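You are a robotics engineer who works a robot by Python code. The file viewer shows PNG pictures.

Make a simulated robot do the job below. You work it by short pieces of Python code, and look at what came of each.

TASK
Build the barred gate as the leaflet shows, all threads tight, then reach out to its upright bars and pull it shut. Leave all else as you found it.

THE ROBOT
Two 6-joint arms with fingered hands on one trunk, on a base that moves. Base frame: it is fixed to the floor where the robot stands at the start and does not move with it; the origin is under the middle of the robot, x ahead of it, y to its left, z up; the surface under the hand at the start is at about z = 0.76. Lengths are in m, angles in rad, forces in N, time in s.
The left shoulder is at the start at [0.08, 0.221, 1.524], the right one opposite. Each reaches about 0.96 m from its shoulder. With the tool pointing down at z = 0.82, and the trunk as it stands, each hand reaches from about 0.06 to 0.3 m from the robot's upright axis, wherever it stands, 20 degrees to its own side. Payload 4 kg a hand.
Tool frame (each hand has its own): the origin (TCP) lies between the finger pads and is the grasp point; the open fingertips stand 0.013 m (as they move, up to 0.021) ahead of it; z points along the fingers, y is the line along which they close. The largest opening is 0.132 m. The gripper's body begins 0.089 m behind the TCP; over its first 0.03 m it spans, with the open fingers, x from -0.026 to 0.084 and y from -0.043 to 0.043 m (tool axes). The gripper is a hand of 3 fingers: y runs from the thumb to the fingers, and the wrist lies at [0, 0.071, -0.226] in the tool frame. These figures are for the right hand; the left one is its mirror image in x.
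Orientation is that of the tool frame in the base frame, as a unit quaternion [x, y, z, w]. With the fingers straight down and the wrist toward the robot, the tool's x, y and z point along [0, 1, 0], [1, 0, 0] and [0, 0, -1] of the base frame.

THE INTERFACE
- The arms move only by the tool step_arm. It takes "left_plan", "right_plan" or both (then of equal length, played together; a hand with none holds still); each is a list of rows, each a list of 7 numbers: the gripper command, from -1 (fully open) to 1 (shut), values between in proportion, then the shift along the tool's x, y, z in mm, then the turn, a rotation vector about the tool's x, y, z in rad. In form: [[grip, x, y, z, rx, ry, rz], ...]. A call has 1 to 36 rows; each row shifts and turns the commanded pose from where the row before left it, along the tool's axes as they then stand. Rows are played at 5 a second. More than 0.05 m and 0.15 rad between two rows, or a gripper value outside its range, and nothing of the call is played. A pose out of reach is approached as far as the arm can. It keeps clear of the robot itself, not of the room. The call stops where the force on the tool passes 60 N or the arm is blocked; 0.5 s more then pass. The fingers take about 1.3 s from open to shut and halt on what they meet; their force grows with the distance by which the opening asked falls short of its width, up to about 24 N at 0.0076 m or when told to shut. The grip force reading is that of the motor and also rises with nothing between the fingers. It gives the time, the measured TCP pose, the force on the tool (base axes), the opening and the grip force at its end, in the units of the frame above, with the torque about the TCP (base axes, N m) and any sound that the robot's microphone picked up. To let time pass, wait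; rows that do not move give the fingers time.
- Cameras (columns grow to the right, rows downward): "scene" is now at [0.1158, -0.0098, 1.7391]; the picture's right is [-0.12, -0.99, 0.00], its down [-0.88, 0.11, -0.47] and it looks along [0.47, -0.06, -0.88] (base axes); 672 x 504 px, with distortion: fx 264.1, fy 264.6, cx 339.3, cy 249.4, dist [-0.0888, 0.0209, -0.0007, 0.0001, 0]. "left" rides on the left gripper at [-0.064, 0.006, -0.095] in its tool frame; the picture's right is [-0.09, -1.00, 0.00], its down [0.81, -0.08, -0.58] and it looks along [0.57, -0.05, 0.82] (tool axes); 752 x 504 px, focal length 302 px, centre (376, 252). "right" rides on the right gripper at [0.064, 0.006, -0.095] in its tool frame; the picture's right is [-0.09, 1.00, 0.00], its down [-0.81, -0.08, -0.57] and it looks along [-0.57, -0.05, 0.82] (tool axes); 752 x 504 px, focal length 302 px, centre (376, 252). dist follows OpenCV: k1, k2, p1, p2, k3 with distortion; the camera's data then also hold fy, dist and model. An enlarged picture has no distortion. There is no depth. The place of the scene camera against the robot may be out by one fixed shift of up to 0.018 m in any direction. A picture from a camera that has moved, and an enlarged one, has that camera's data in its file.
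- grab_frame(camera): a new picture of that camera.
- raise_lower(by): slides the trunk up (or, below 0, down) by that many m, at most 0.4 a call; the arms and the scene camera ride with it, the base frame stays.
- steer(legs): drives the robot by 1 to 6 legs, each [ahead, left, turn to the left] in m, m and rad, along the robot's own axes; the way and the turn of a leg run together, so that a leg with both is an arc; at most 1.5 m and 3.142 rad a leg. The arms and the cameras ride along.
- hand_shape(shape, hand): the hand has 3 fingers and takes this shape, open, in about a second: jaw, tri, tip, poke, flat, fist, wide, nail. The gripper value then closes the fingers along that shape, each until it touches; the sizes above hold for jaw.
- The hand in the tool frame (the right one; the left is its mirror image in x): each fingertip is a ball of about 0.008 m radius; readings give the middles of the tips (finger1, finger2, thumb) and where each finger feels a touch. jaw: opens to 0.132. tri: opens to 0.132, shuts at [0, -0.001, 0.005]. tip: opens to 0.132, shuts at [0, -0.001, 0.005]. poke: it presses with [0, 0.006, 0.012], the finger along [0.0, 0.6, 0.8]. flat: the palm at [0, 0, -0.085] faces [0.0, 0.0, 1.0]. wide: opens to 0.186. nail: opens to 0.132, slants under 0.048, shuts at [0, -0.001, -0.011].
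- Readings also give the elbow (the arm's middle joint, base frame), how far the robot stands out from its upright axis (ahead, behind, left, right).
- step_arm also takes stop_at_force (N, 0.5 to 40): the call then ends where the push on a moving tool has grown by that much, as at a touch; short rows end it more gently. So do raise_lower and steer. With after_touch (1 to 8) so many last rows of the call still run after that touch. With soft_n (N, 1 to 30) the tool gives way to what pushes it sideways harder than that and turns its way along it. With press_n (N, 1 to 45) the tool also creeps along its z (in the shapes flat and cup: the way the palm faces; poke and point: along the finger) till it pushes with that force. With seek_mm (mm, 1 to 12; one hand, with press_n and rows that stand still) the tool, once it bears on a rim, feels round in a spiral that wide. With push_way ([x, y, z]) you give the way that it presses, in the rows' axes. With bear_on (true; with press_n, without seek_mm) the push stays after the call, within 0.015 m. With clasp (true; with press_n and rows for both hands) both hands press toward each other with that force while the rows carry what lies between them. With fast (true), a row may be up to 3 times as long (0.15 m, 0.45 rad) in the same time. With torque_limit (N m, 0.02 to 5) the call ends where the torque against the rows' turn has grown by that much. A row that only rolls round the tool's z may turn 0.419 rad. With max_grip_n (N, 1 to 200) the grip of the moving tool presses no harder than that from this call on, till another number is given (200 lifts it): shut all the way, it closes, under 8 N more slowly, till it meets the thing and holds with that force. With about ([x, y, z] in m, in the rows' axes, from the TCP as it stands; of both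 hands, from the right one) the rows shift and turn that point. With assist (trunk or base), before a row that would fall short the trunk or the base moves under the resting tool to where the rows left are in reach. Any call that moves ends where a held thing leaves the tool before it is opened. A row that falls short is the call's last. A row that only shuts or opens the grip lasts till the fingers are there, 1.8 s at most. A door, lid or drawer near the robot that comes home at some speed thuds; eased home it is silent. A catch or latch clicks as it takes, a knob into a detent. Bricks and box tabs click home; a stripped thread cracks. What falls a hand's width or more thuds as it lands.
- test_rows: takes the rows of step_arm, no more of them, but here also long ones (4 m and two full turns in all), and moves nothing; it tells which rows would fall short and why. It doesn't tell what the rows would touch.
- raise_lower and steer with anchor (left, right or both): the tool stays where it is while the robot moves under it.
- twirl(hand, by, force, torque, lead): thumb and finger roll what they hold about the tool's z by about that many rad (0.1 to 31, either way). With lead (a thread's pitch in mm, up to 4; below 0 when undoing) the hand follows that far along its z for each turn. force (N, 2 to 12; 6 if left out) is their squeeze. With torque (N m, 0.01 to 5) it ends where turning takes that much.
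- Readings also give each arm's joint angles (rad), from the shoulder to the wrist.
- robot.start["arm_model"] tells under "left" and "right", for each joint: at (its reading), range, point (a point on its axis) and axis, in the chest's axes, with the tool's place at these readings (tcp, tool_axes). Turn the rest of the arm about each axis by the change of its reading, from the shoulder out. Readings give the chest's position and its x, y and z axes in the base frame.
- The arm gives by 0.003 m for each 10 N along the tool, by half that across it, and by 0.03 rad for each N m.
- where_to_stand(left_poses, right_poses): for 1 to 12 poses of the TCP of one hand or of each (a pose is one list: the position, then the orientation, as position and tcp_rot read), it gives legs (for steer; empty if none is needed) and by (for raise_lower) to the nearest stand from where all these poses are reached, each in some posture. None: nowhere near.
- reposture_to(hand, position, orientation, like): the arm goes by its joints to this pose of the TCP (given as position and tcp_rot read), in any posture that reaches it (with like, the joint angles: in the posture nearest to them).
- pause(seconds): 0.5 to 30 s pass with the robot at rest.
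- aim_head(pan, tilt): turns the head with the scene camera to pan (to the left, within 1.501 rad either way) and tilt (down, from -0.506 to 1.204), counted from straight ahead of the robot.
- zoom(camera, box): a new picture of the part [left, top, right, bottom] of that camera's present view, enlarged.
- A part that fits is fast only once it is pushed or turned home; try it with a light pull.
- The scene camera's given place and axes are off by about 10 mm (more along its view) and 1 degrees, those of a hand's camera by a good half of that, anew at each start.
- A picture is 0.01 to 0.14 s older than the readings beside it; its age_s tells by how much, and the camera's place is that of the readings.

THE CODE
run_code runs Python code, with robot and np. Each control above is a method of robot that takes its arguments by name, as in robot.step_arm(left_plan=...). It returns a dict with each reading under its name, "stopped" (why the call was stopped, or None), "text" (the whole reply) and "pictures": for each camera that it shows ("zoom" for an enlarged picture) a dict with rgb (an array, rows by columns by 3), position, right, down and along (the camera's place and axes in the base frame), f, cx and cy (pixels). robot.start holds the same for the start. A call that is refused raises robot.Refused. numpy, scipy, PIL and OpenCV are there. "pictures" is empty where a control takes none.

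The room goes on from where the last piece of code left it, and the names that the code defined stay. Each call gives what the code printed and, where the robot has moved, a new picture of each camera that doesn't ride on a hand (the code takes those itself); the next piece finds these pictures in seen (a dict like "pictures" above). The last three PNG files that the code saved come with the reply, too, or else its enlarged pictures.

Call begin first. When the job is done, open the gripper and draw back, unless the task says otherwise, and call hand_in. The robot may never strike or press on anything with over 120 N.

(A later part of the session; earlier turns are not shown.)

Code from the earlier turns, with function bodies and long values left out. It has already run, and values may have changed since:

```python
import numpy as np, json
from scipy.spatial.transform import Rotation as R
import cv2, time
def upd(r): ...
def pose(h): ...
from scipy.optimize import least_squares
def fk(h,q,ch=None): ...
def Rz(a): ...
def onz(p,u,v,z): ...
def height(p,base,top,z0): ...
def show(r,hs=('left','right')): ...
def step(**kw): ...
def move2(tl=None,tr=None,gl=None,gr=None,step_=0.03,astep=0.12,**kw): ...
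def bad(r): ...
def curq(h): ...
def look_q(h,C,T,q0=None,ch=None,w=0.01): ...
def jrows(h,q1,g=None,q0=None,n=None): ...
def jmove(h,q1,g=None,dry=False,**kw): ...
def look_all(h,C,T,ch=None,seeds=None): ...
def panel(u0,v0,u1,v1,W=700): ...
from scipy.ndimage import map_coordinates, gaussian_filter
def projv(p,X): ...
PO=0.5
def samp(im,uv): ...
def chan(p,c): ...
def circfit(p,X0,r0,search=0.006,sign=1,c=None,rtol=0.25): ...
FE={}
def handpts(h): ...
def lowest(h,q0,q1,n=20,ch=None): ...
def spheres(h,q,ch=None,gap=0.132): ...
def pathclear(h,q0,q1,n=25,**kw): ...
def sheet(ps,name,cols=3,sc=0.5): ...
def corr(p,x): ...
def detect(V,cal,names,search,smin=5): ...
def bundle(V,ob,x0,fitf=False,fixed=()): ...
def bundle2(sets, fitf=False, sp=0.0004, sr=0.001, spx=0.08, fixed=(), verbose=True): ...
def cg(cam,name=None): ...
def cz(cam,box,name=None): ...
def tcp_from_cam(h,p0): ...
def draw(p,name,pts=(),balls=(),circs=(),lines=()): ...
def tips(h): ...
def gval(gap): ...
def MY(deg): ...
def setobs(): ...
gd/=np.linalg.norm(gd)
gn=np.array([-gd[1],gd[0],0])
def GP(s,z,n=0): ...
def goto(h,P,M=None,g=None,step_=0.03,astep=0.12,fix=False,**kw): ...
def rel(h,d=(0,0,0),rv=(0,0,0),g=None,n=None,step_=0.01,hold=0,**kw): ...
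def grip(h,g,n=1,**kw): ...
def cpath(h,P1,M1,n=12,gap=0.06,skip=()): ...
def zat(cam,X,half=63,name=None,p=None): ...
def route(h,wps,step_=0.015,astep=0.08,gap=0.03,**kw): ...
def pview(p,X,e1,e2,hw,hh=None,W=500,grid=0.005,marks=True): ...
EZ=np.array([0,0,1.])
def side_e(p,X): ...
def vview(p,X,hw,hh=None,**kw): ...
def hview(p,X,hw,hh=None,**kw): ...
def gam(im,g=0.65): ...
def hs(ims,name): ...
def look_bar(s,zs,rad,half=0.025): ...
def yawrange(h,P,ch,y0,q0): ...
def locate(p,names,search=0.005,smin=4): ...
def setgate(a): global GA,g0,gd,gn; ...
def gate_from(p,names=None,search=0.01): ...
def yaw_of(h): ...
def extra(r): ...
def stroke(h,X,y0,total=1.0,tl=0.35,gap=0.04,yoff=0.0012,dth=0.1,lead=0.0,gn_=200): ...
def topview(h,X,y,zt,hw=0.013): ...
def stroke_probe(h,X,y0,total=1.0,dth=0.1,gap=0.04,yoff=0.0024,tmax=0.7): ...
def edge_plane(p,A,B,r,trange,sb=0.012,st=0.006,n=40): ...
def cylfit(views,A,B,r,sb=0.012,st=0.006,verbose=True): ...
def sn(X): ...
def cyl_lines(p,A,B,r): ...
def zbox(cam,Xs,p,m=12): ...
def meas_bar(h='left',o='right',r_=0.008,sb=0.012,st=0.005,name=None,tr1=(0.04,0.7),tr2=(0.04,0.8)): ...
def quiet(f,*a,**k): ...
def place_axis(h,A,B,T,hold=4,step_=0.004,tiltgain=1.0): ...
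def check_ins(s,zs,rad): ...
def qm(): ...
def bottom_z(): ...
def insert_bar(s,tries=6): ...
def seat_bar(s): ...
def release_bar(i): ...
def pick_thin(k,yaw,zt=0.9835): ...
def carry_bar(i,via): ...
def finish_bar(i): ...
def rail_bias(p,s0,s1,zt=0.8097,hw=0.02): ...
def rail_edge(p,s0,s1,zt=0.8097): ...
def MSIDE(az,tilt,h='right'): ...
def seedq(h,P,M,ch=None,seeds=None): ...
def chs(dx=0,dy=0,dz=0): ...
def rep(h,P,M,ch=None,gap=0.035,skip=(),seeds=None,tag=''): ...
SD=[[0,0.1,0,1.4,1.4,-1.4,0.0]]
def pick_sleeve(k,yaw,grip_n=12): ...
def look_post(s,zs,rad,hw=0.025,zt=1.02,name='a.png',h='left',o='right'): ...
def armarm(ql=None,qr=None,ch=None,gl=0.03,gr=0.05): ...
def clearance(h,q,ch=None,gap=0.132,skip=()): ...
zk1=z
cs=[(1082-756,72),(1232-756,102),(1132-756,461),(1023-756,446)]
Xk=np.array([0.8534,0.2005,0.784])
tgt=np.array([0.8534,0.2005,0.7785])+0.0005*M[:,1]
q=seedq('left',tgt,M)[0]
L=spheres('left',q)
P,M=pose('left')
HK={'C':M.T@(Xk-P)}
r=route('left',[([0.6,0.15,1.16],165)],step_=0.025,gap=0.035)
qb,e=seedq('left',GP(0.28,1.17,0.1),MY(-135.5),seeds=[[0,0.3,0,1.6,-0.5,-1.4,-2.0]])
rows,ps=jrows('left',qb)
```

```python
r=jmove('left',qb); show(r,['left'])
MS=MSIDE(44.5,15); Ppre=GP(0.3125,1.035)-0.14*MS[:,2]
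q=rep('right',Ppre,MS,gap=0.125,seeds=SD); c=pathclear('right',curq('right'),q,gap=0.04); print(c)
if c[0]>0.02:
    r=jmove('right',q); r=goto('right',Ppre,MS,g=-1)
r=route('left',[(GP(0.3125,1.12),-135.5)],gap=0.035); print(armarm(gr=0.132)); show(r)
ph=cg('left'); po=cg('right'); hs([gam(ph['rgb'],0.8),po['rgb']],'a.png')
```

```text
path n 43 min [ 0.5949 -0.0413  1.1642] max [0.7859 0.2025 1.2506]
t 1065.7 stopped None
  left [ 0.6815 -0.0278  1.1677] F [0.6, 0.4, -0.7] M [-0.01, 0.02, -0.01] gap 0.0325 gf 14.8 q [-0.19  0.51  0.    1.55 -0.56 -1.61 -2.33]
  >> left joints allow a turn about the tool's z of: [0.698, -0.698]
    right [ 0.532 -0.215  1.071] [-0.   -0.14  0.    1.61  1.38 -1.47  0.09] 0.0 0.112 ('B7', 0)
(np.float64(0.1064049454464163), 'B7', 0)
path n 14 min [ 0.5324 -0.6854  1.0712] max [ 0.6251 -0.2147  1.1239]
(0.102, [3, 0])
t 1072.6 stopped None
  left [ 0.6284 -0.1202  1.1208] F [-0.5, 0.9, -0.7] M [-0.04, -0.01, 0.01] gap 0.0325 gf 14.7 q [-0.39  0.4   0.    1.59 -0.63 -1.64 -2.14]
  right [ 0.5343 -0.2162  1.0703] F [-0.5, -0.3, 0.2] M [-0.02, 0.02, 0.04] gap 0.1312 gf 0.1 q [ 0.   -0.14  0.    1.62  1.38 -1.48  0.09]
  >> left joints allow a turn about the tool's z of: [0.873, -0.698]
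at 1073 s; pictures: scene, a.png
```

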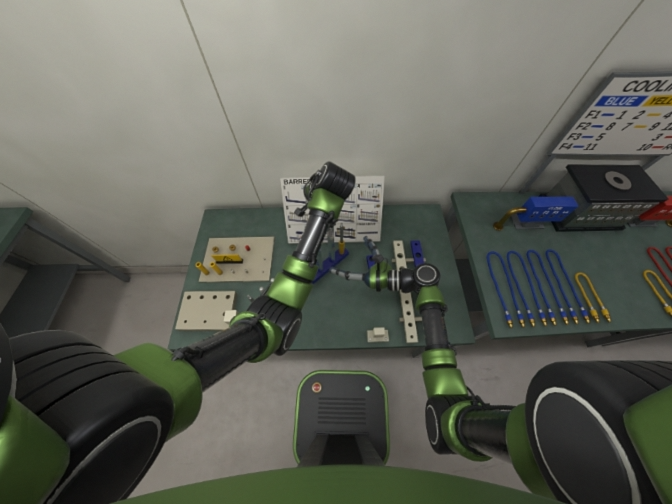

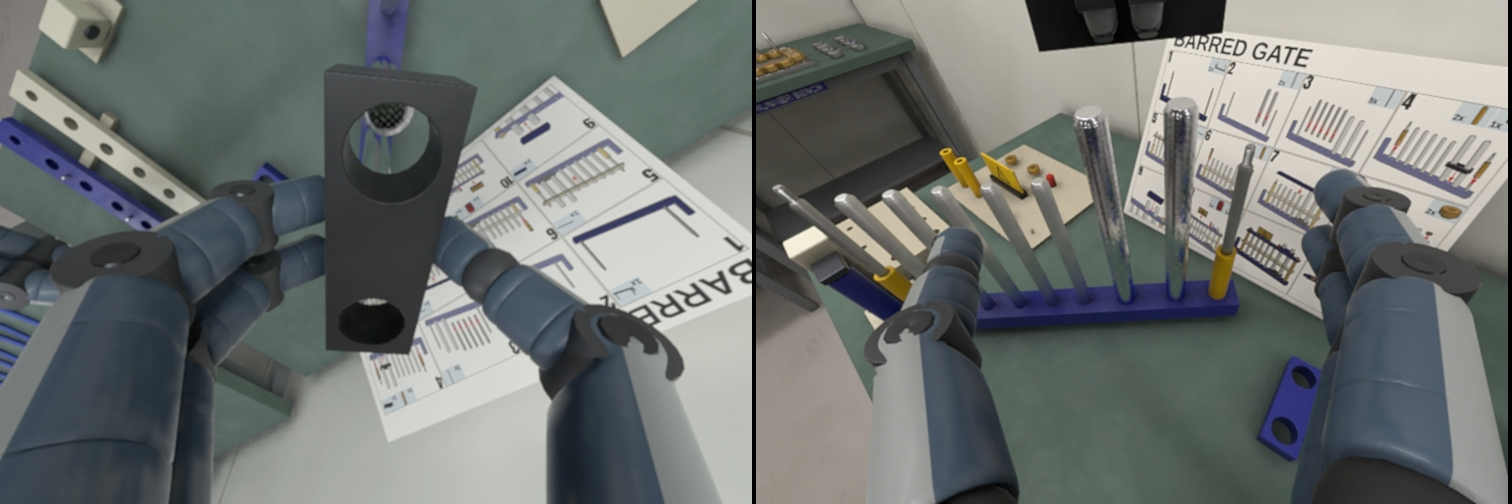

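```python
def circ3(c,r_,n=36):
    th=np.linspace(0,2*np.pi,n,endpoint=False); return np.array(c)+r_*np.stack([np.cos(th),np.sin(th),0*th],1), np.stack([-np.sin(th),np.cos(th),0*th],1)
def seg3(a,b,n=20):
    a=np.array(a,float);b=np.array(b,float); t=np.linspace(0.05,0.95,n)[:,None]; return a+(b-a)*t, np.tile((b-a)/np.linalg.norm(b-a),(n,1))
def cat(L): return np.vstack([l[0] for l in L]),np.vstack([l[1] for l in L])
def rect3(x0,x1,y0,y1,z=0,nx=24,ny=10): return [seg3([x0,y0,z],[x1,y0,z],nx),seg3([x0,y1,z],[x1,y1,z],nx),seg3([x0,y0,z],[x0,y1,z],ny),seg3([x1,y0,z],[x1,y1,z],ny)]
def edgefit(views,T,Rm,ws=(10,5,3,2),prior=(0.02,0.2),dof=None,g=0.5):
    # views: list of (picture,(pts,tangents)); returns pose
    T=np.array(T,float); Rm=Rm.copy(); ims=[gaussian_filter(255*(np.asarray(p['rgb'],float)/255)**g,(0.8,0.8,0)) for p,_ in views]
    T0=T.copy(); R0=Rm.copy(); x=np.zeros(6); dof=np.ones(6) if dof is None else np.array(dof,float)
    def ps(x): return T0+R0@(x[:3]*dof[:3]),R0@R.from_rotvec(x[3:]*dof[3:]).as_matrix()
    for w in ws:
        T,Rm=ps(x); ob=[]
        for (p,(pts,tan)),im in zip(views,ims):
            X=T+pts@Rm.T; uv=projv(p,X); t2=projv(p,X+1e-4*tan@Rm.T)-uv; t2/=np.linalg.norm(t2,axis=1,keepdims=True)+1e-12; nr=np.stack([-t2[:,1],t2[:,0]],1)
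            ds=np.arange(-w-1,w+1.01,0.25); U=uv[:,None]+ds[None,:,None]*nr[:,None]
            pr=np.stack([sum(samp(im[...,c],U+k*t2[:,None]) for k in (-1,0,1))/3 for c in range(3)],-1); gr=np.linalg.norm(np.gradient(pr,axis=1),axis=2)*4
            gw=gr*np.exp(-0.5*(ds/(w*0.9))**2); j=gw.argmax(1); st=gr[np.arange(len(j)),j]
            ok=(st>2.0)&(uv[:,0]>w+2)&(uv[:,0]<im.shape[1]-w-2)&(uv[:,1]>w+2)&(uv[:,1]<im.shape[0]-w-2)&((X-p['position'])@p['along']>0.02)
            ob.append((p,pts[ok],uv[ok]+ds[j][ok,None]*nr[ok],nr[ok]))
        def f(x):
            T,Rm=ps(x); return np.concatenate([((projv(p,T+pts@Rm.T)-u)*nr).sum(1) for p,pts,u,nr in ob]+[x[:3]/prior[0],x[3:]/prior[1]])
        s=least_squares(f,x,loss='cauchy',f_scale=max(0.4,w/6),x_scale=[1e-3]*3+[1e-2]*3); x=s.x
    res=np.abs(s.fun[:-6]); T,Rm=ps(x); return T,Rm,(len(res),round(float(np.median(res)),2),round(float((res<0.7).mean()),2))
def drawm(p,T,Rm,model,sc=1.0,g=0.7):
    im=gam(np.asarray(p['rgb']),g).copy()
    for u in projv(p,T+model[0]@Rm.T)-PO:
        if abs(u[0])<3000 and abs(u[1])<3000: cv2.circle(im,(int(round(u[0]*16)),int(round(u[1]*16))),16,(255,0,0),-1,cv2.LINE_AA,4)
    return im if sc==1 else cv2.resize(im,None,fx=sc,fy=sc,interpolation=cv2.INTER_AREA)
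MBLK=cat(rect3(-0.0505,0.0505,-0.0175,0.0175)+[circ3([-0.0325,0,0],0.013),circ3([0.0325,0,0],0.013)])
def RG(): return np.array([gd,gn,EZ]).T
def rpy(Rm): return np.degrees(R.from_matrix(RG().T@Rm).as_rotvec())
P,M=pose('left'); T,Rm,st=edgefit([(ph,MBLK)],P+M@HK['C'],M@np.diag([1,-1,-1.]),ws=(14,8,4,2,2)); print(sn(T)*1000,T[2],rpy(Rm),st)
HK['C']=M.T@(T-P); HK['R']=M.T@Rm
zo=zbox('right',[GP(0.25,1.09),GP(0.42,1.0)],po)
for s_,zt,rr in [(0.28,1.0615,0.0095),(0.345,1.0615,0.0095)]:
    C,r_,sc_,e=circfit(zo,GP(s_,zt),rr,0.005,sign=-1,rtol=0.1); print(sn(C)*1000,r_,sc_)
hs([drawm(ph,T,Rm,MBLK),draw(zo,None,circs=[(GP(0.28,1.0615),0.0095),(GP(0.345,1.0615),0.0095),(GP(0.4,1.023),0.003)])],'a.png')
```

```text
[312.9998  -0.5767] 1.1290596748413428 [-0.8687  1.2158  0.1493] (140, 0.25, 0.84)
[281.4939  -1.7512] 0.009589286466758119 5.738582599054904
[345.8969  -3.057 ] 0.009039579145848972 2.9713857376428514
at 1073 s; pictures: a.png
```

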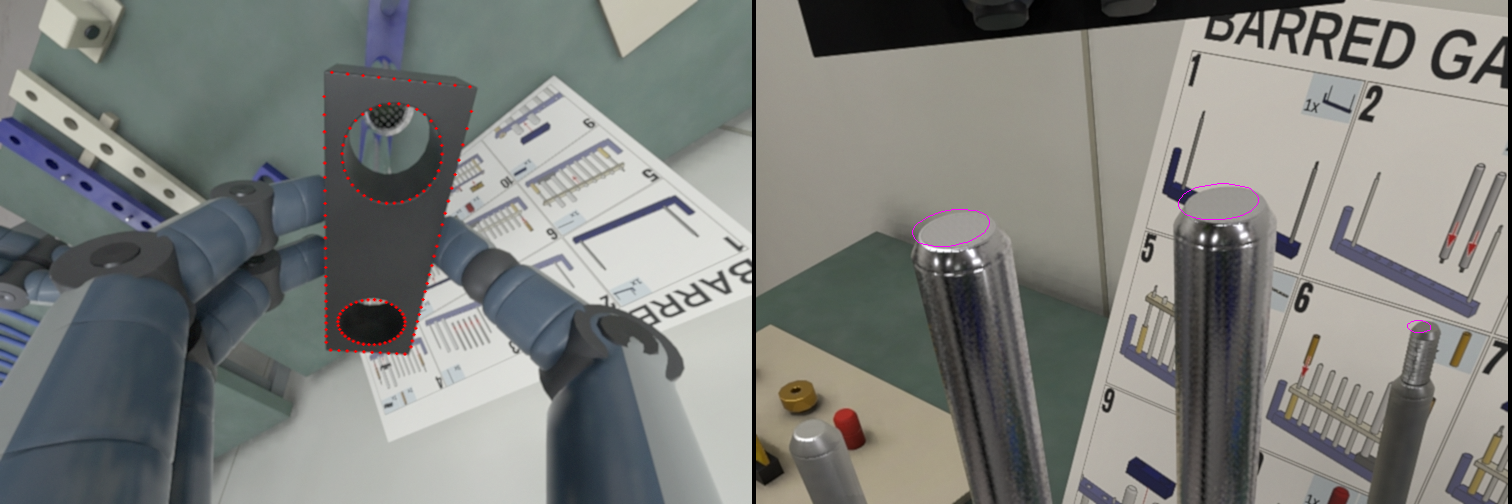

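```python
def place_pose(h,T,Rm,T2,R2,step_=0.005,hold=3,**kw):
    P,M=pose(h); dR=R2@Rm.T; P2=np.array(T2)-dR@(T-P); rv=R.from_matrix(dR).as_rotvec()
    n=max(2,int(np.ceil(max(np.linalg.norm(P2-P)/step_,np.linalg.norm(rv)/0.04))))
    return rel(h,P2-P,rv,n=n,hold=hold,**kw)
r=place_pose('left',T,Rm,GP(0.3132,1.0895,-0.0008),RG())
ph=cg('left'); P,M=pose('left'); T,Rm,st=edgefit([(ph,MBLK)],P+M@HK['C'],M@HK['R'],ws=(6,3,2)); print(sn(T)*1000,T[2],rpy(Rm),st)
zh=zat('left',GP(0.28,1.0615),75,p=ph); C,r_,sc_,e=circfit(zh,GP(0.28,1.0615),0.0095,0.004,sign=-1,rtol=0.06); print(sn(C)*1000,r_,sc_)
Hb=T+Rm@[-0.0325,0,-0.024]; print('hole bottom',sn(Hb)*1000,Hb[2])
zo=zbox('right',[GP(0.25,1.10),GP(0.38,1.03)],po)
hs([draw(zh,None,circs=[(Hb,0.013),(C,r_)]),gam(pview(zo,GP(0.3125,1.0615,-0.0),gd,EZ,0.06,0.04,W=720),0.6)],'a.png')
```

```text
[311.5504   0.3273] 1.0899157977749656 [ 0.058  -0.2075  0.2356] (140, 0.24, 0.84)
[281.0827   4.6579] 0.009666861181399375 2.8269350124842894
hole bottom [279.1378   0.2182] 1.0657982211368908
at 1075 s; pictures: scene, a.png
```

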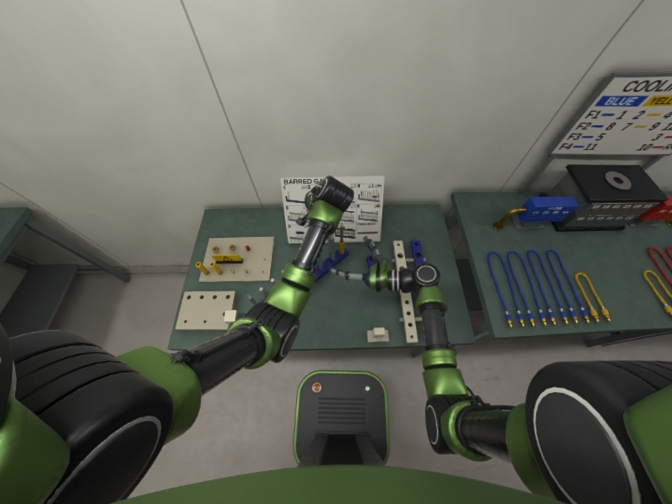

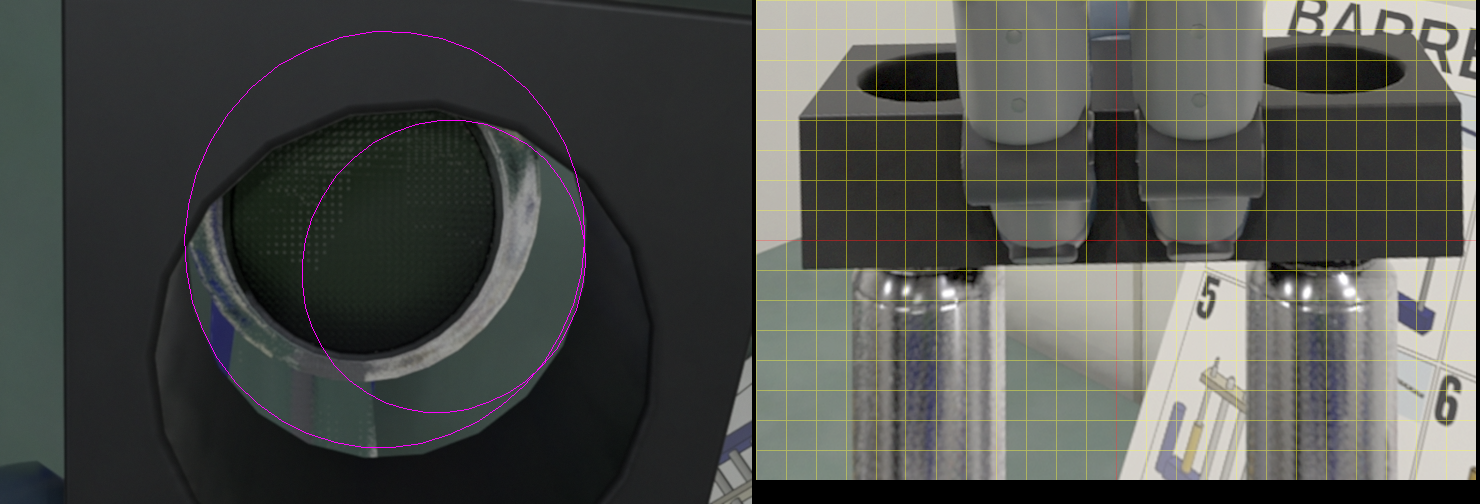

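```python
r=rel('left',-0.001*gn,n=1)
r=rel('left',[0,0,-0.034],step_=0.0015,stop_at_force=4); show(r,['left'])
if not bad(r):
    r=rel('left',[0,0,1.03-pose('left')[0][2]],step_=0.003,stop_at_force=4); show(r,['left'])
hs([gam(cg('left')['rgb'],0.7),gam(cg('right')['rgb'],0.7)],'a.png')
```

```text
t 1080.5 stopped None
  left [ 0.6278 -0.1196  1.0477] F [-2.4, 2.2, -0.1] M [0.0, -0.01, -0.04] gap 0.0326 gf 15.3 q [-0.39  0.34  0.    1.45 -0.64 -1.46 -2.01]
  >> left joints allow a turn about the tool's z of: [0.873, -1.047]
t 1082.3 stopped None
  left [ 0.6286 -0.1206  1.0292] F [-2.5, 1.7, -0.9] M [0.03, 0.01, -0.01] gap 0.0327 gf 15.7 q [-0.39  0.34  0.    1.4  -0.64 -1.42 -1.98]
  >> left joints allow a turn about the tool's z of: [0.873, -1.047]
at 1082 s; pictures: scene, a.png
```

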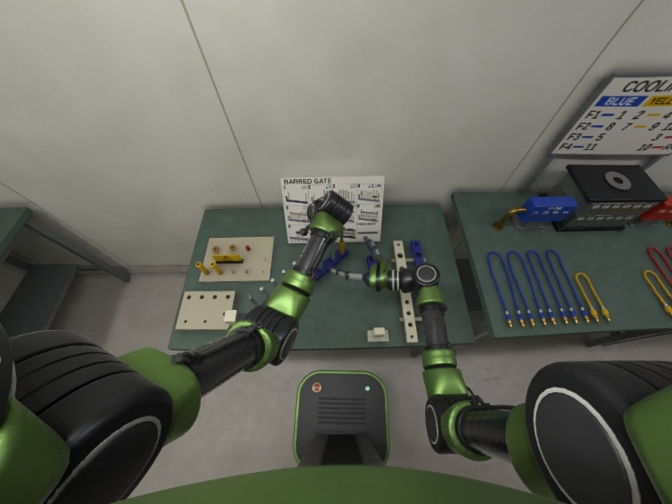

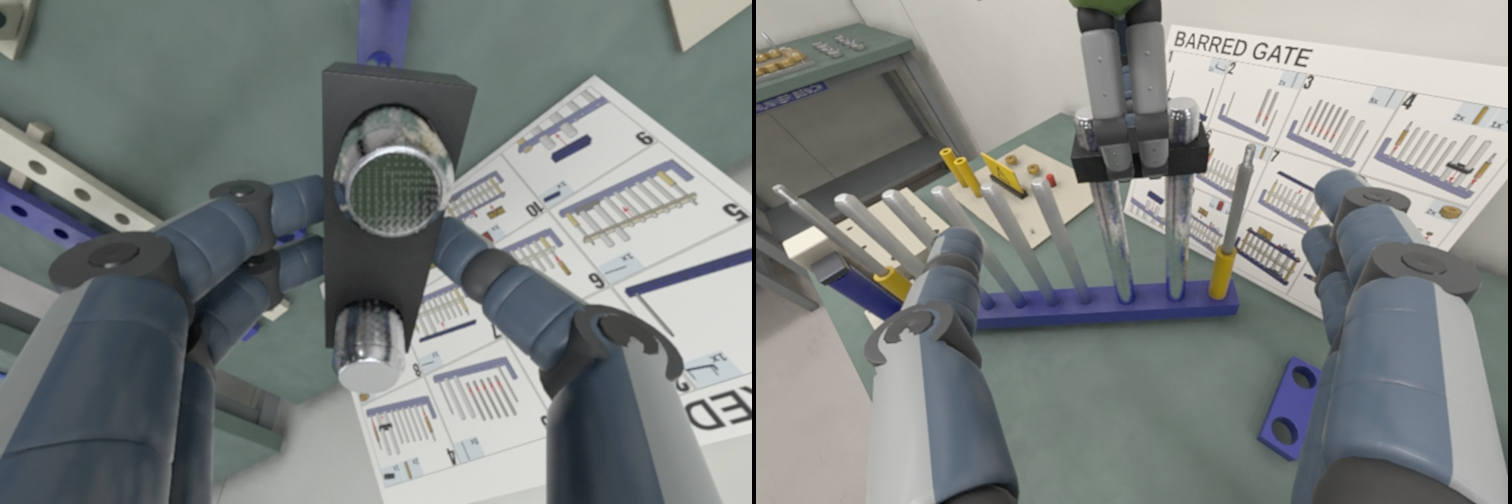

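```python
r=rel('left',-0.0005*gd,n=1,hold=2); print(r['left_force'])
ph=cg('left'); P,M=pose('left'); T,Rm,st=edgefit([(ph,cat(rect3(-0.0505,0.0505,-0.0175,0.0175)))],P+M@HK['C'],M@HK['R'],ws=(6,3,2)); print(sn(T)*1000,T[2],rpy(Rm),st)
for tl in [0,5,10]:
    MS=MSIDE(44.5,tl); Pg=GP(0.3125,T[2]-0.012,-0.006)-0.0045*MS[:,2]
    q=rep('right',Pg,MS,gap=0.112,skip=('B6','B7'),tag=str(tl)); print('    ',armarm(qr=q,gl=0.035,gr=0.112))
    for dz in [-0.2,-0.26]:
        rep('right',Pg*[1,1,0]+[0,0,0.835],MS,chs(dz=dz),gap=0.1,skip=('B6','B7','rail'),tag=str(dz))
```

```text
[-0.9, 1.4, -1.1]
[312.7081  -0.1483] 1.0391751594969396 [-0.6364  0.708   0.0553] (68, 0.24, 0.84)
   0 right [ 0.621 -0.127  1.027] [-0.2   0.26  0.    0.81  1.72 -1.31 -0.52] 0.0 0.007 ('post2', 1)
     (0.023, [6, 16])
   -0.2 right [ 0.621 -0.127  0.835] [-0.2   0.24  0.    0.87  1.71 -1.31 -0.48] 0.0 0.008 ('sl2', 0)
   -0.26 right [ 0.621 -0.127  0.835] [-0.2   0.14  0.    1.19  1.64 -1.28 -0.24] 0.0 -0.007 ('stop', 24)
   5 right [ 0.621 -0.127  1.028] [-0.2   0.22  0.    0.94  1.63 -1.27 -0.35] 0.0 0.008 ('post2', 1)
     (0.018, [9, 16])
   -0.2 right [ 0.621 -0.127  0.835] [-0.2   0.2   0.    0.98  1.62 -1.27 -0.32] 0.0 0.008 ('sl2', 0)
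   -0.26 right [ 0.621 -0.127  0.835] [-0.2   0.13  0.    1.27  1.55 -1.27 -0.1 ] 0.0 0.003 ('stop', 24)
   10 right [ 0.621 -0.127  1.028] [-0.2   0.19  0.    1.04  1.54 -1.25 -0.2 ] 0.0 0.008 ('post2', 1)
     (0.012, [9, 16])
   -0.2 right [ 0.621 -0.127  0.835] [-0.2   0.18  0.    1.08  1.53 -1.25 -0.17] 0.0 0.008 ('sl2', 0)
   -0.26 right [ 0.621 -0.127  0.835] [-0.2   0.12  0.    1.34  1.46 -1.27  0.04] 0.0 0.008 ('sl2', 0)
at 1083 s; pictures: scene
```

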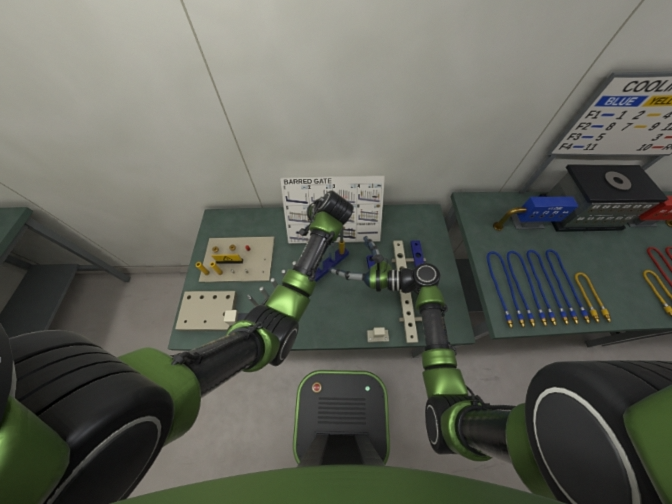

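```python
MS=MSIDE(44.5,5); Pg=GP(0.3128,T[2]-0.012,-0.006)-0.0045*MS[:,2]
r=goto('right',Pg-0.07*MS[:,2],MS,g=gval(0.113),step_=0.015); r=goto('right',Pg-0.035*MS[:,2],MS,step_=0.008,stop_at_force=3); r=goto('right',Pg-0.035*MS[:,2],MS); show(r); print(r['right_fingertips'])
po=cg('right'); im=drawm(po,T,Rm,cat(rect3(-0.0505,0.0505,-0.0175,0.0175)+rect3(-0.0505,0.0505,-0.0175,0.0175,-0.024)))
hs([im,gam(cg('left')['rgb'],0.7)],'a.png')
```

```text
t 1087.1 stopped None
  left [ 0.6286 -0.1205  1.0292] F [-1.4, 1.4, 0.2] M [0.02, 0.04, 0.01] gap 0.0327 gf 14.7 q [-0.39  0.33  0.    1.41 -0.64 -1.42 -1.98]
  right [ 0.5963 -0.1523  1.0309] F [0.1, -0.1, -0.1] M [-0.03, -0.01, 0.01] gap 0.1121 gf 0.1 q [-0.15  0.1   0.    1.11  1.6  -1.31 -0.3 ]
  >> right joints allow a turn about the tool's z of: [1.571, -3.84]
[[0.0117, 0.065, 0.0056], [-0.0127, 0.0632, 0.0049], [-0.0002, -0.0658, 0.0037]]
at 1087 s; pictures: scene, a.png
```

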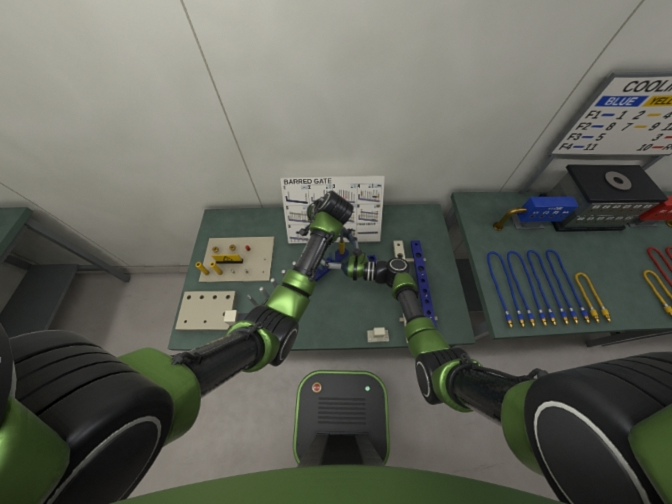

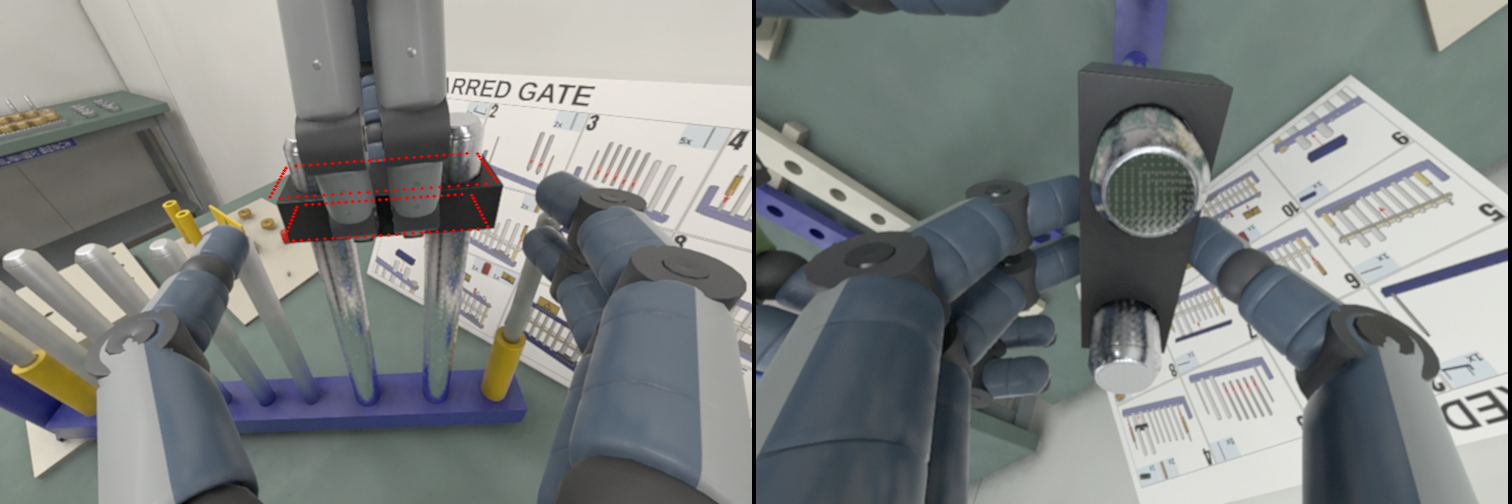

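```python
Pg=Pg+0.002*gd
r=goto('right',Pg,MS,step_=0.005,stop_at_force=3); show(r,['right'])
if not bad(r):
    r=grip('right',1,max_grip_n=10); r=grip('right',1,n=3); show(r); print(r['right_fingertips'])
    i1=gam(cg('right')['rgb'],0.7)
    if 0.09<r['right_finger_gap']<0.103:
        r=grip('left',gval(0.044)); r=rel('left',[0,0,0.07],step_=0.007,stop_at_force=4); show(r)
        hs([i1,gam(cg('right')['rgb'],0.7)],'a.png')
    else: hs([i1],'a.png')
```

```text
t 1089.1 stopped None
  right [ 0.6216 -0.1282  1.0268] F [0.8, 0.6, -0.2] M [0.01, -0.01, 0.01] gap 0.1121 gf 0.0 q [-0.2   0.21  0.    0.96  1.62 -1.28 -0.35]
  >> right joints allow a turn about the tool's z of: [1.571, -3.84]
t 1091.2 stopped None
  left [ 0.6286 -0.1205  1.0291] F [0.0, 1.0, -0.5] M [0.02, 0.02, 0.02] gap 0.0327 gf 15.6 q [-0.39  0.33  0.    1.41 -0.64 -1.42 -1.98]
  right [ 0.6217 -0.1283  1.0269] F [0.5, 0.5, 0.0] M [0.0, 0.0, -0.05] gap 0.0961 gf 10.0 q [-0.2   0.21  0.    0.96  1.62 -1.28 -0.35]
  >> right joints allow a turn about the tool's z of: [1.571, -3.84]
[[0.0117, 0.0557, 0.0052], [-0.0117, 0.0572, 0.005], [-0.0002, -0.0565, 0.0038]]
t 1095.7 stopped None
  left [ 0.6292 -0.1199  1.0993] F [-0.9, -0.1, -0.4] M [0.02, -0.02, -0.02] gap 0.044 gf 0.0 q [-0.39  0.36  0.    1.57 -0.63 -1.57 -2.09]
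  right [ 0.6214 -0.1282  1.0267] F [-1.4, 0.8, 0.2] M [-0.02, 0.02, 0.03] gap 0.0939 gf 9.6 q [-0.2   0.21  0.    0.96  1.62 -1.28 -0.35]
  >> left joints allow a turn about the tool's z of: [0.873, -0.698]
at 1096 s; pictures: scene, a.png
```

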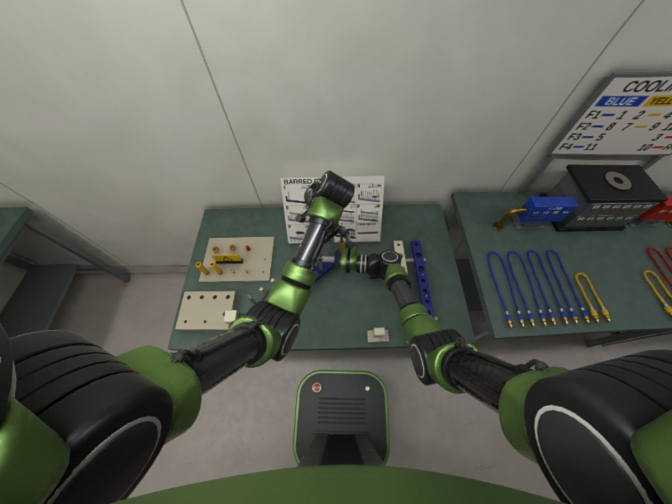

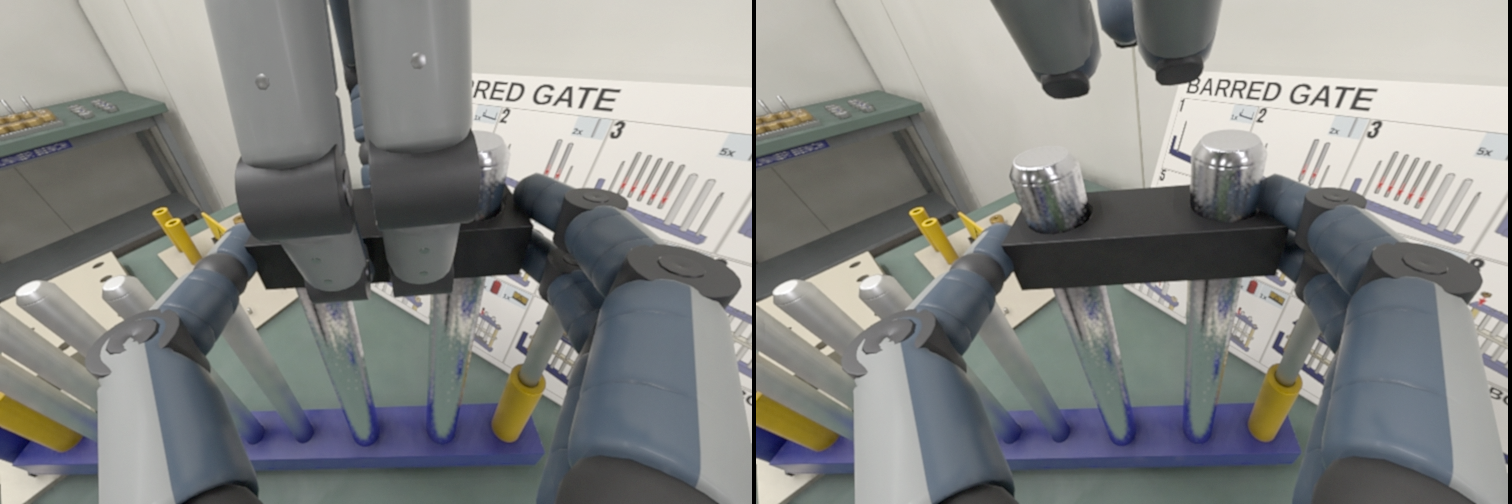

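```python
r=route('left',[([0.62,-0.05,1.2],-140),([0.60,0.28,1.27],-115)],step_=0.03,gap=0.044)
ch=chs(dz=-0.19); print(clearance('left',curq('left'),ch,0.044),clearance('right',curq('right'),ch,0.096,skip=('B6','B7','rail','sl2','post2','B5')))
if r is not None and clearance('left',curq('left'),ch,0.044)[0]>0.015:
    r=upd(robot.raise_lower(by=-0.09,stop_at_force=5)); show(r,['right'])
    if not bad(r):
        r=upd(robot.raise_lower(by=-0.09,stop_at_force=5)); show(r,['right'])
    hs([gam(cg('right')['rgb'],0.7)],'a.png')
```

```text
(np.float64(0.04504733413216352), 'post1', 33) (np.float64(0.030258961007490055), 'blueblk', 19)
t 1106.3 stopped None
  right [ 0.6218 -0.1279  0.9364] F [-1.1, 0.6, 1.2] M [-0.01, 0.0, 0.0] gap 0.0937 gf 9.9 q [-0.2   0.2   0.    0.97  1.62 -1.28 -0.34]
t 1112.5 stopped None
  right [ 0.6222 -0.1274  0.8478] F [-1.8, 1.0, 1.9] M [0.04, 0.02, 0.05] gap 0.0934 gf 9.9 q [-0.2   0.21  0.    0.95  1.63 -1.28 -0.36]
at 1112 s; pictures: scene, a.png
```

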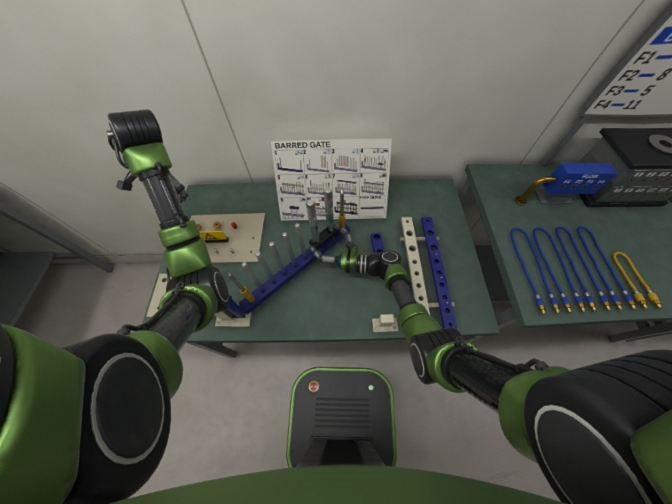

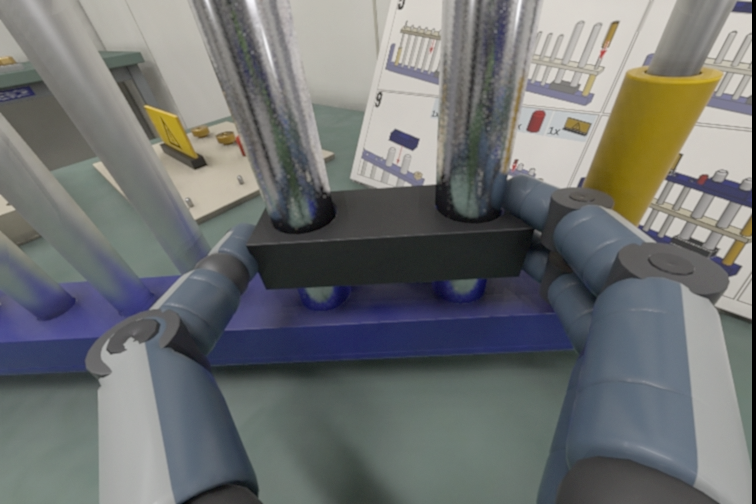

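```python
r=rel('right',[0,0,-0.013],step_=0.002,stop_at_force=3); show(r,['right'])
r=grip('right',gval(0.11)); print(extra(r))
r=rel('right',-0.07*MS[:,2]+[0,0,0.015],step_=0.008,stop_at_force=3); show(r,['right'])
po=cg('right'); hs([gam(po['rgb'],0.7)],'a.png')
```

```text
t 1114.3 stopped None
  right [ 0.6227 -0.1272  0.8346] F [-1.7, 1.0, 1.7] M [0.01, 0.01, 0.02] gap 0.0934 gf 10.0 q [-0.2   0.24  0.    0.86  1.64 -1.29 -0.41]
  >> right joints allow a turn about the tool's z of: [1.571, -3.84]
[]
t 1119.5 stopped None
  right [ 0.5732 -0.1768  0.8573] F [-0.2, -0.6, 0.5] M [0.0, -0.04, 0.04] gap 0.1094 gf 0.0 q [-0.09  0.02  0.    1.22  1.57 -1.38 -0.27]
  >> right joints allow a turn about the tool's z of: [1.745, -2.618]
at 1120 s; pictures: scene, a.png
```

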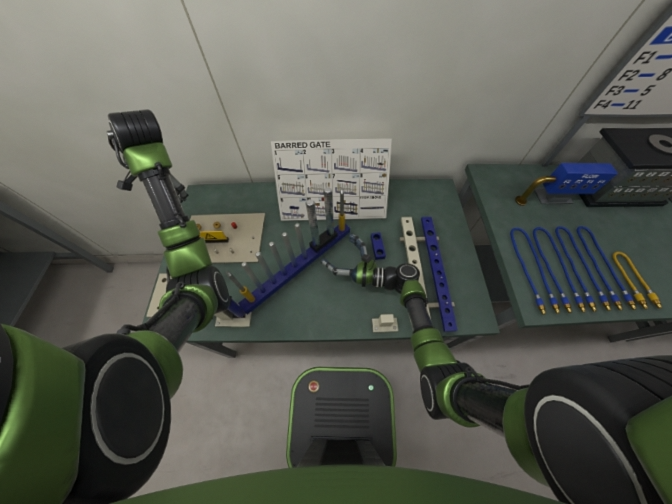

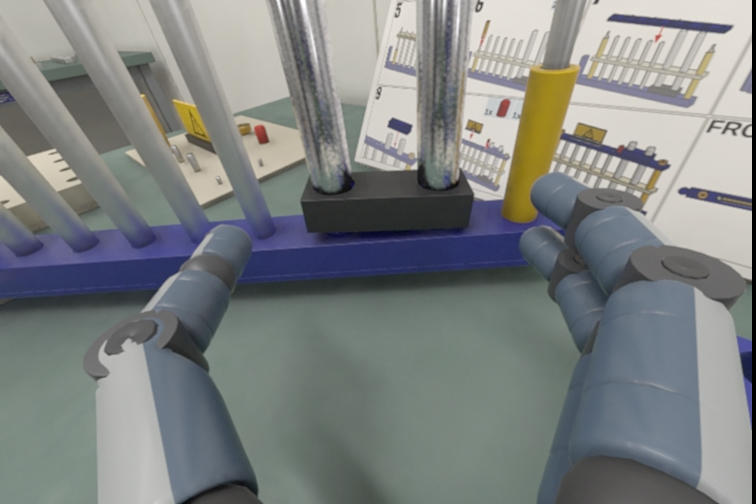

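```python
zo=zbox('right',[GP(0.25,0.845,-0.02),GP(0.375,0.80,-0.02)],po)
hs([gam(pview(zo,GP(0.3125,0.8097,-0.0175),gd,EZ,0.065,0.04,W=900),0.45)],'a.png')
```

```text
at 1120 s; pictures: a.png
```

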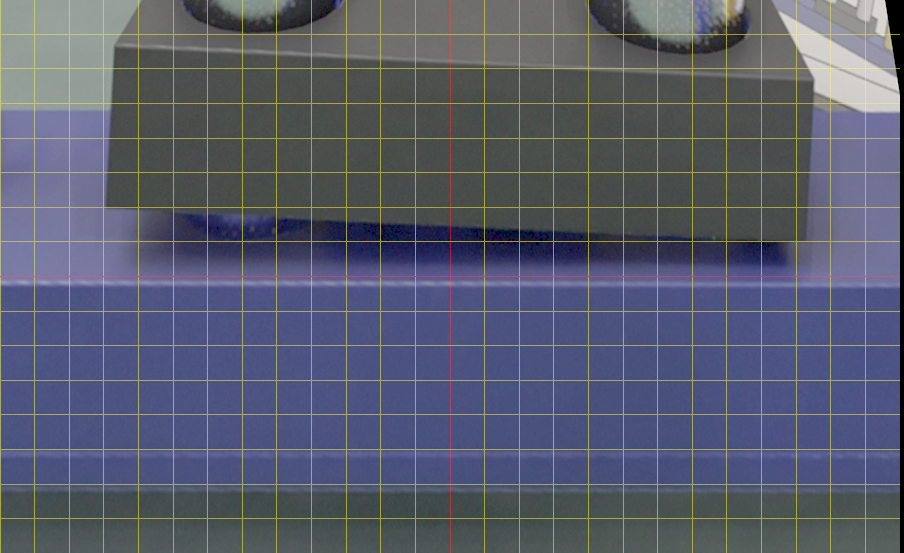

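```python
MS2=MSIDE(22,20); r=grip('right',gval(0.1)); th=np.array(r['right_fingertips'][2]); print(th)
Xp=GP(0.2645,0.844+0.008+0.008,-0.015); Pt=Xp-MS2@th
q=rep('right',Pt,MS2,gap=0.1,skip=('B6','rail')); rep('right',Pt-[0,0,0.02],MS2,gap=0.1,skip=('B6','rail'))
r=goto('right',Pt-0.04*gn+[0,0,0.005],MS2,step_=0.012,astep=0.08,stop_at_force=4); r=goto('right',Pt,MS2,step_=0.006,stop_at_force=3); show(r,['right'])
po=cg('right'); hs([gam(po['rgb'],0.7)],'a.png')
```

```text
[-0.0005 -0.0584  0.0042]
    right [ 0.603 -0.152  0.862] [-0.35 -0.06  0.    1.49  1.33 -0.76  0.31] 0.0 0.022 ('B5', 5)
    right [ 0.603 -0.152  0.842] [-0.35 -0.04  0.    1.41  1.39 -0.74  0.23] 0.0 0.022 ('B5', 5)
t 1124.2 stopped None
  right [ 0.6028 -0.1511  0.8634] F [-0.8, -0.5, -0.7] M [-0.03, 0.0, 0.01] gap 0.0996 gf 0.1 q [-0.35 -0.07  0.    1.51  1.33 -0.76  0.32]
  >> right joints allow a turn about the tool's z of: [1.047, -4.712]
at 1124 s; pictures: scene, a.png
```

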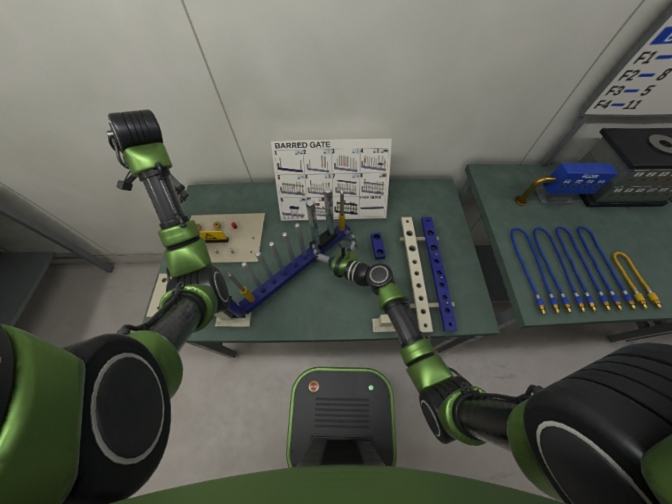

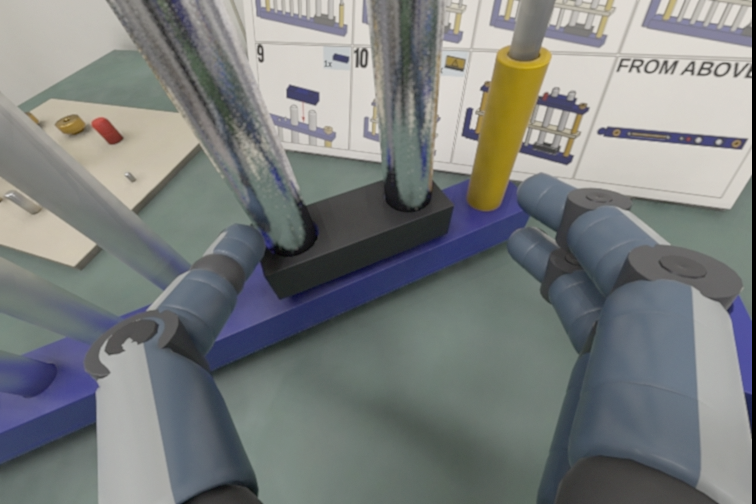

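```python
r=rel('right',[0,0,-0.024],step_=0.0015,stop_at_force=5); show(r,['right']); print(tips('right')[2][2]-0.008)
i1=gam(cg('right')['rgb'],0.7)
r=rel('right',[0,0,0.012],step_=0.004); r=rel('right',-0.04*gn,step_=0.01)
po=cg('right'); zo=zbox('right',[GP(0.25,0.845,-0.02),GP(0.375,0.80,-0.02),GP(0.25,0.80,-0.02),GP(0.375,0.845,-0.02)],po)
hs([i1,gam(pview(zo,GP(0.3125,0.8097,-0.0175),gd,EZ,0.065,0.04,W=700),0.45)],'a.png')
```

```text
t 1127.7 stopped None
  right [ 0.6029 -0.1515  0.8411] F [-1.5, -0.1, 4.6] M [0.27, 0.09, -0.01] gap 0.0995 gf 0.0 q [-0.35 -0.05  0.    1.42  1.41 -0.74  0.22]
  >> right joints allow a turn about the tool's z of: [1.047, -4.538]
0.8316208401389036
at 1130 s; pictures: scene, a.png
```

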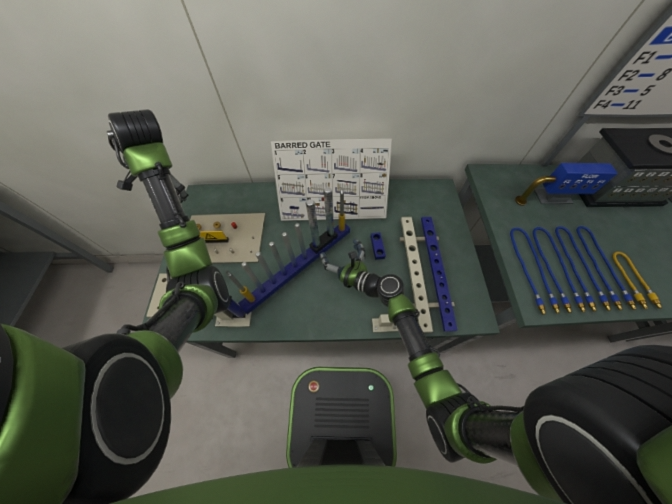

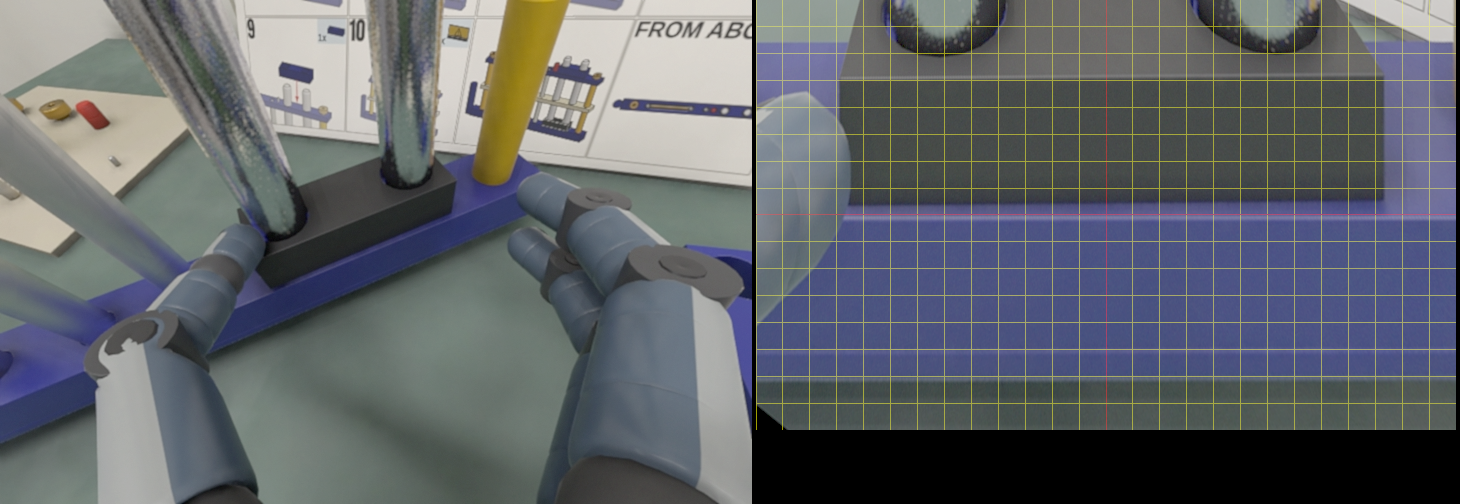

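```python
r=rel('right',-0.03*gn+[0,0,0.02],step_=0.015)
r=upd(robot.raise_lower(by=0.18)); print(r['trunk travel left (down, up)'],r['chest position'])
QPR=np.array([0.95,0.3,0,1.3,1.38,-1.5,0.1]); print(pathclear('right',curq('right'),QPR,gap=0.1),fk('right',QPR)[0])
r=jmove('right',QPR,g=gval(0.05))
rd=FE['c8'][0]-FE['c0'][0]; rd[2]=0; rd/=np.linalg.norm(rd); ra=np.degrees(np.arctan2(rd[1],rd[0])); Xc=FE['c4'][0]+0.015*rd; print(ra,Xc)
for dx,dy in [(-0.02,-0.2),(-0.02,-0.25),(-0.02,-0.3)]:
    for dz in [-0.1,-0.14]:
        rep('left',[Xc[0],Xc[1],0.787],MY(ra-90),chs(dx,dy,dz),gap=0.05,skip=('cream','top'),tag=f'{dx},{dy},{dz}',seeds=[[0,0.3,0,1.0,-0.5,-1.4,-1.0]])
    rep('left',[Xc[0],Xc[1],0.95],MY(ra-90),chs(dx,dy,0),gap=0.05,seeds=[[0,0.3,0,1.0,-0.5,-1.4,-1.0]])
    rep('left',[Xc[0],Xc[1],1.12],MY(-135),chs(dx,dy,0),gap=0.05,seeds=[[0,0.3,0,1.0,-0.5,-1.4,-1.0]])
```

```text
[-0.829, 0.011] [0.0267, -0.1972, 1.5768]
(np.float64(0.06306574433029939), 'B6', 2) [ 0.6187 -0.7822  1.1574]
path n 19 min [ 0.5476 -0.7822  1.0543] max [ 0.6836 -0.1986  1.1574]
2.7200396252775247 [ 0.5398 -0.4465  0.7877]
   -0.02,-0.2,-0.1 left [ 0.54  -0.447  0.787] [-0.64  0.78  0.    0.21  2.62  1.47  2.43] 0.0129 0.018 ('table',)
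   -0.02,-0.2,-0.14 left [ 0.54  -0.447  0.787] [-0.64  0.68  0.    0.52 -0.52 -1.68 -0.82] 0.0 0.012 ('table',)
    left [ 0.54  -0.447  0.95 ] [-0.64  0.62  0.    0.71 -0.53 -1.78 -0.88] 0.0 0.133 ('top', 1)
    left [ 0.54  -0.447  1.12 ] [-0.67  0.42  0.    1.55 -0.71 -1.79 -1.92] 0.0 0.268 ('post2', 5)
   -0.02,-0.25,-0.1 left [ 0.54  -0.447  0.787] [-0.56  0.64  0.    0.47 -0.55 -1.56 -0.83] 0.0 0.012 ('table',)
   -0.02,-0.25,-0.14 left [ 0.54  -0.447  0.787] [-0.56  0.53  0.    0.8  -0.56 -1.74 -0.94] 0.0 0.012 ('table',)
    left [ 0.54  -0.447  0.95 ] [-0.56  0.49  0.    0.92 -0.57 -1.82 -0.99] 0.0 0.133 ('top', 1)
    left [ 0.54  -0.447  1.12 ] [-0.59  0.34  0.    1.66 -0.7  -1.78 -2.  ] 0.0 0.268 ('post2', 5)
   -0.02,-0.3,-0.1 left [ 0.54  -0.447  0.787] [-0.48  0.49  0.    0.74 -0.59 -1.62 -0.95] 0.0 0.012 ('table',)
   -0.02,-0.3,-0.14 left [ 0.54  -0.447  0.787] [-0.48  0.43  0.    0.97 -0.6  -1.75 -1.05] 0.0 0.012 ('table',)
    left [ 0.54  -0.447  0.95 ] [-0.48  0.4   0.    1.07 -0.61 -1.82 -1.09] 0.0 0.133 ('top', 1)
    left [ 0.54  -0.447  1.12 ] [-0.5   0.28  0.    1.76 -0.67 -1.75 -2.09] 0.0 0.268 ('post2', 5)
at 1139 s; pictures: scene
```

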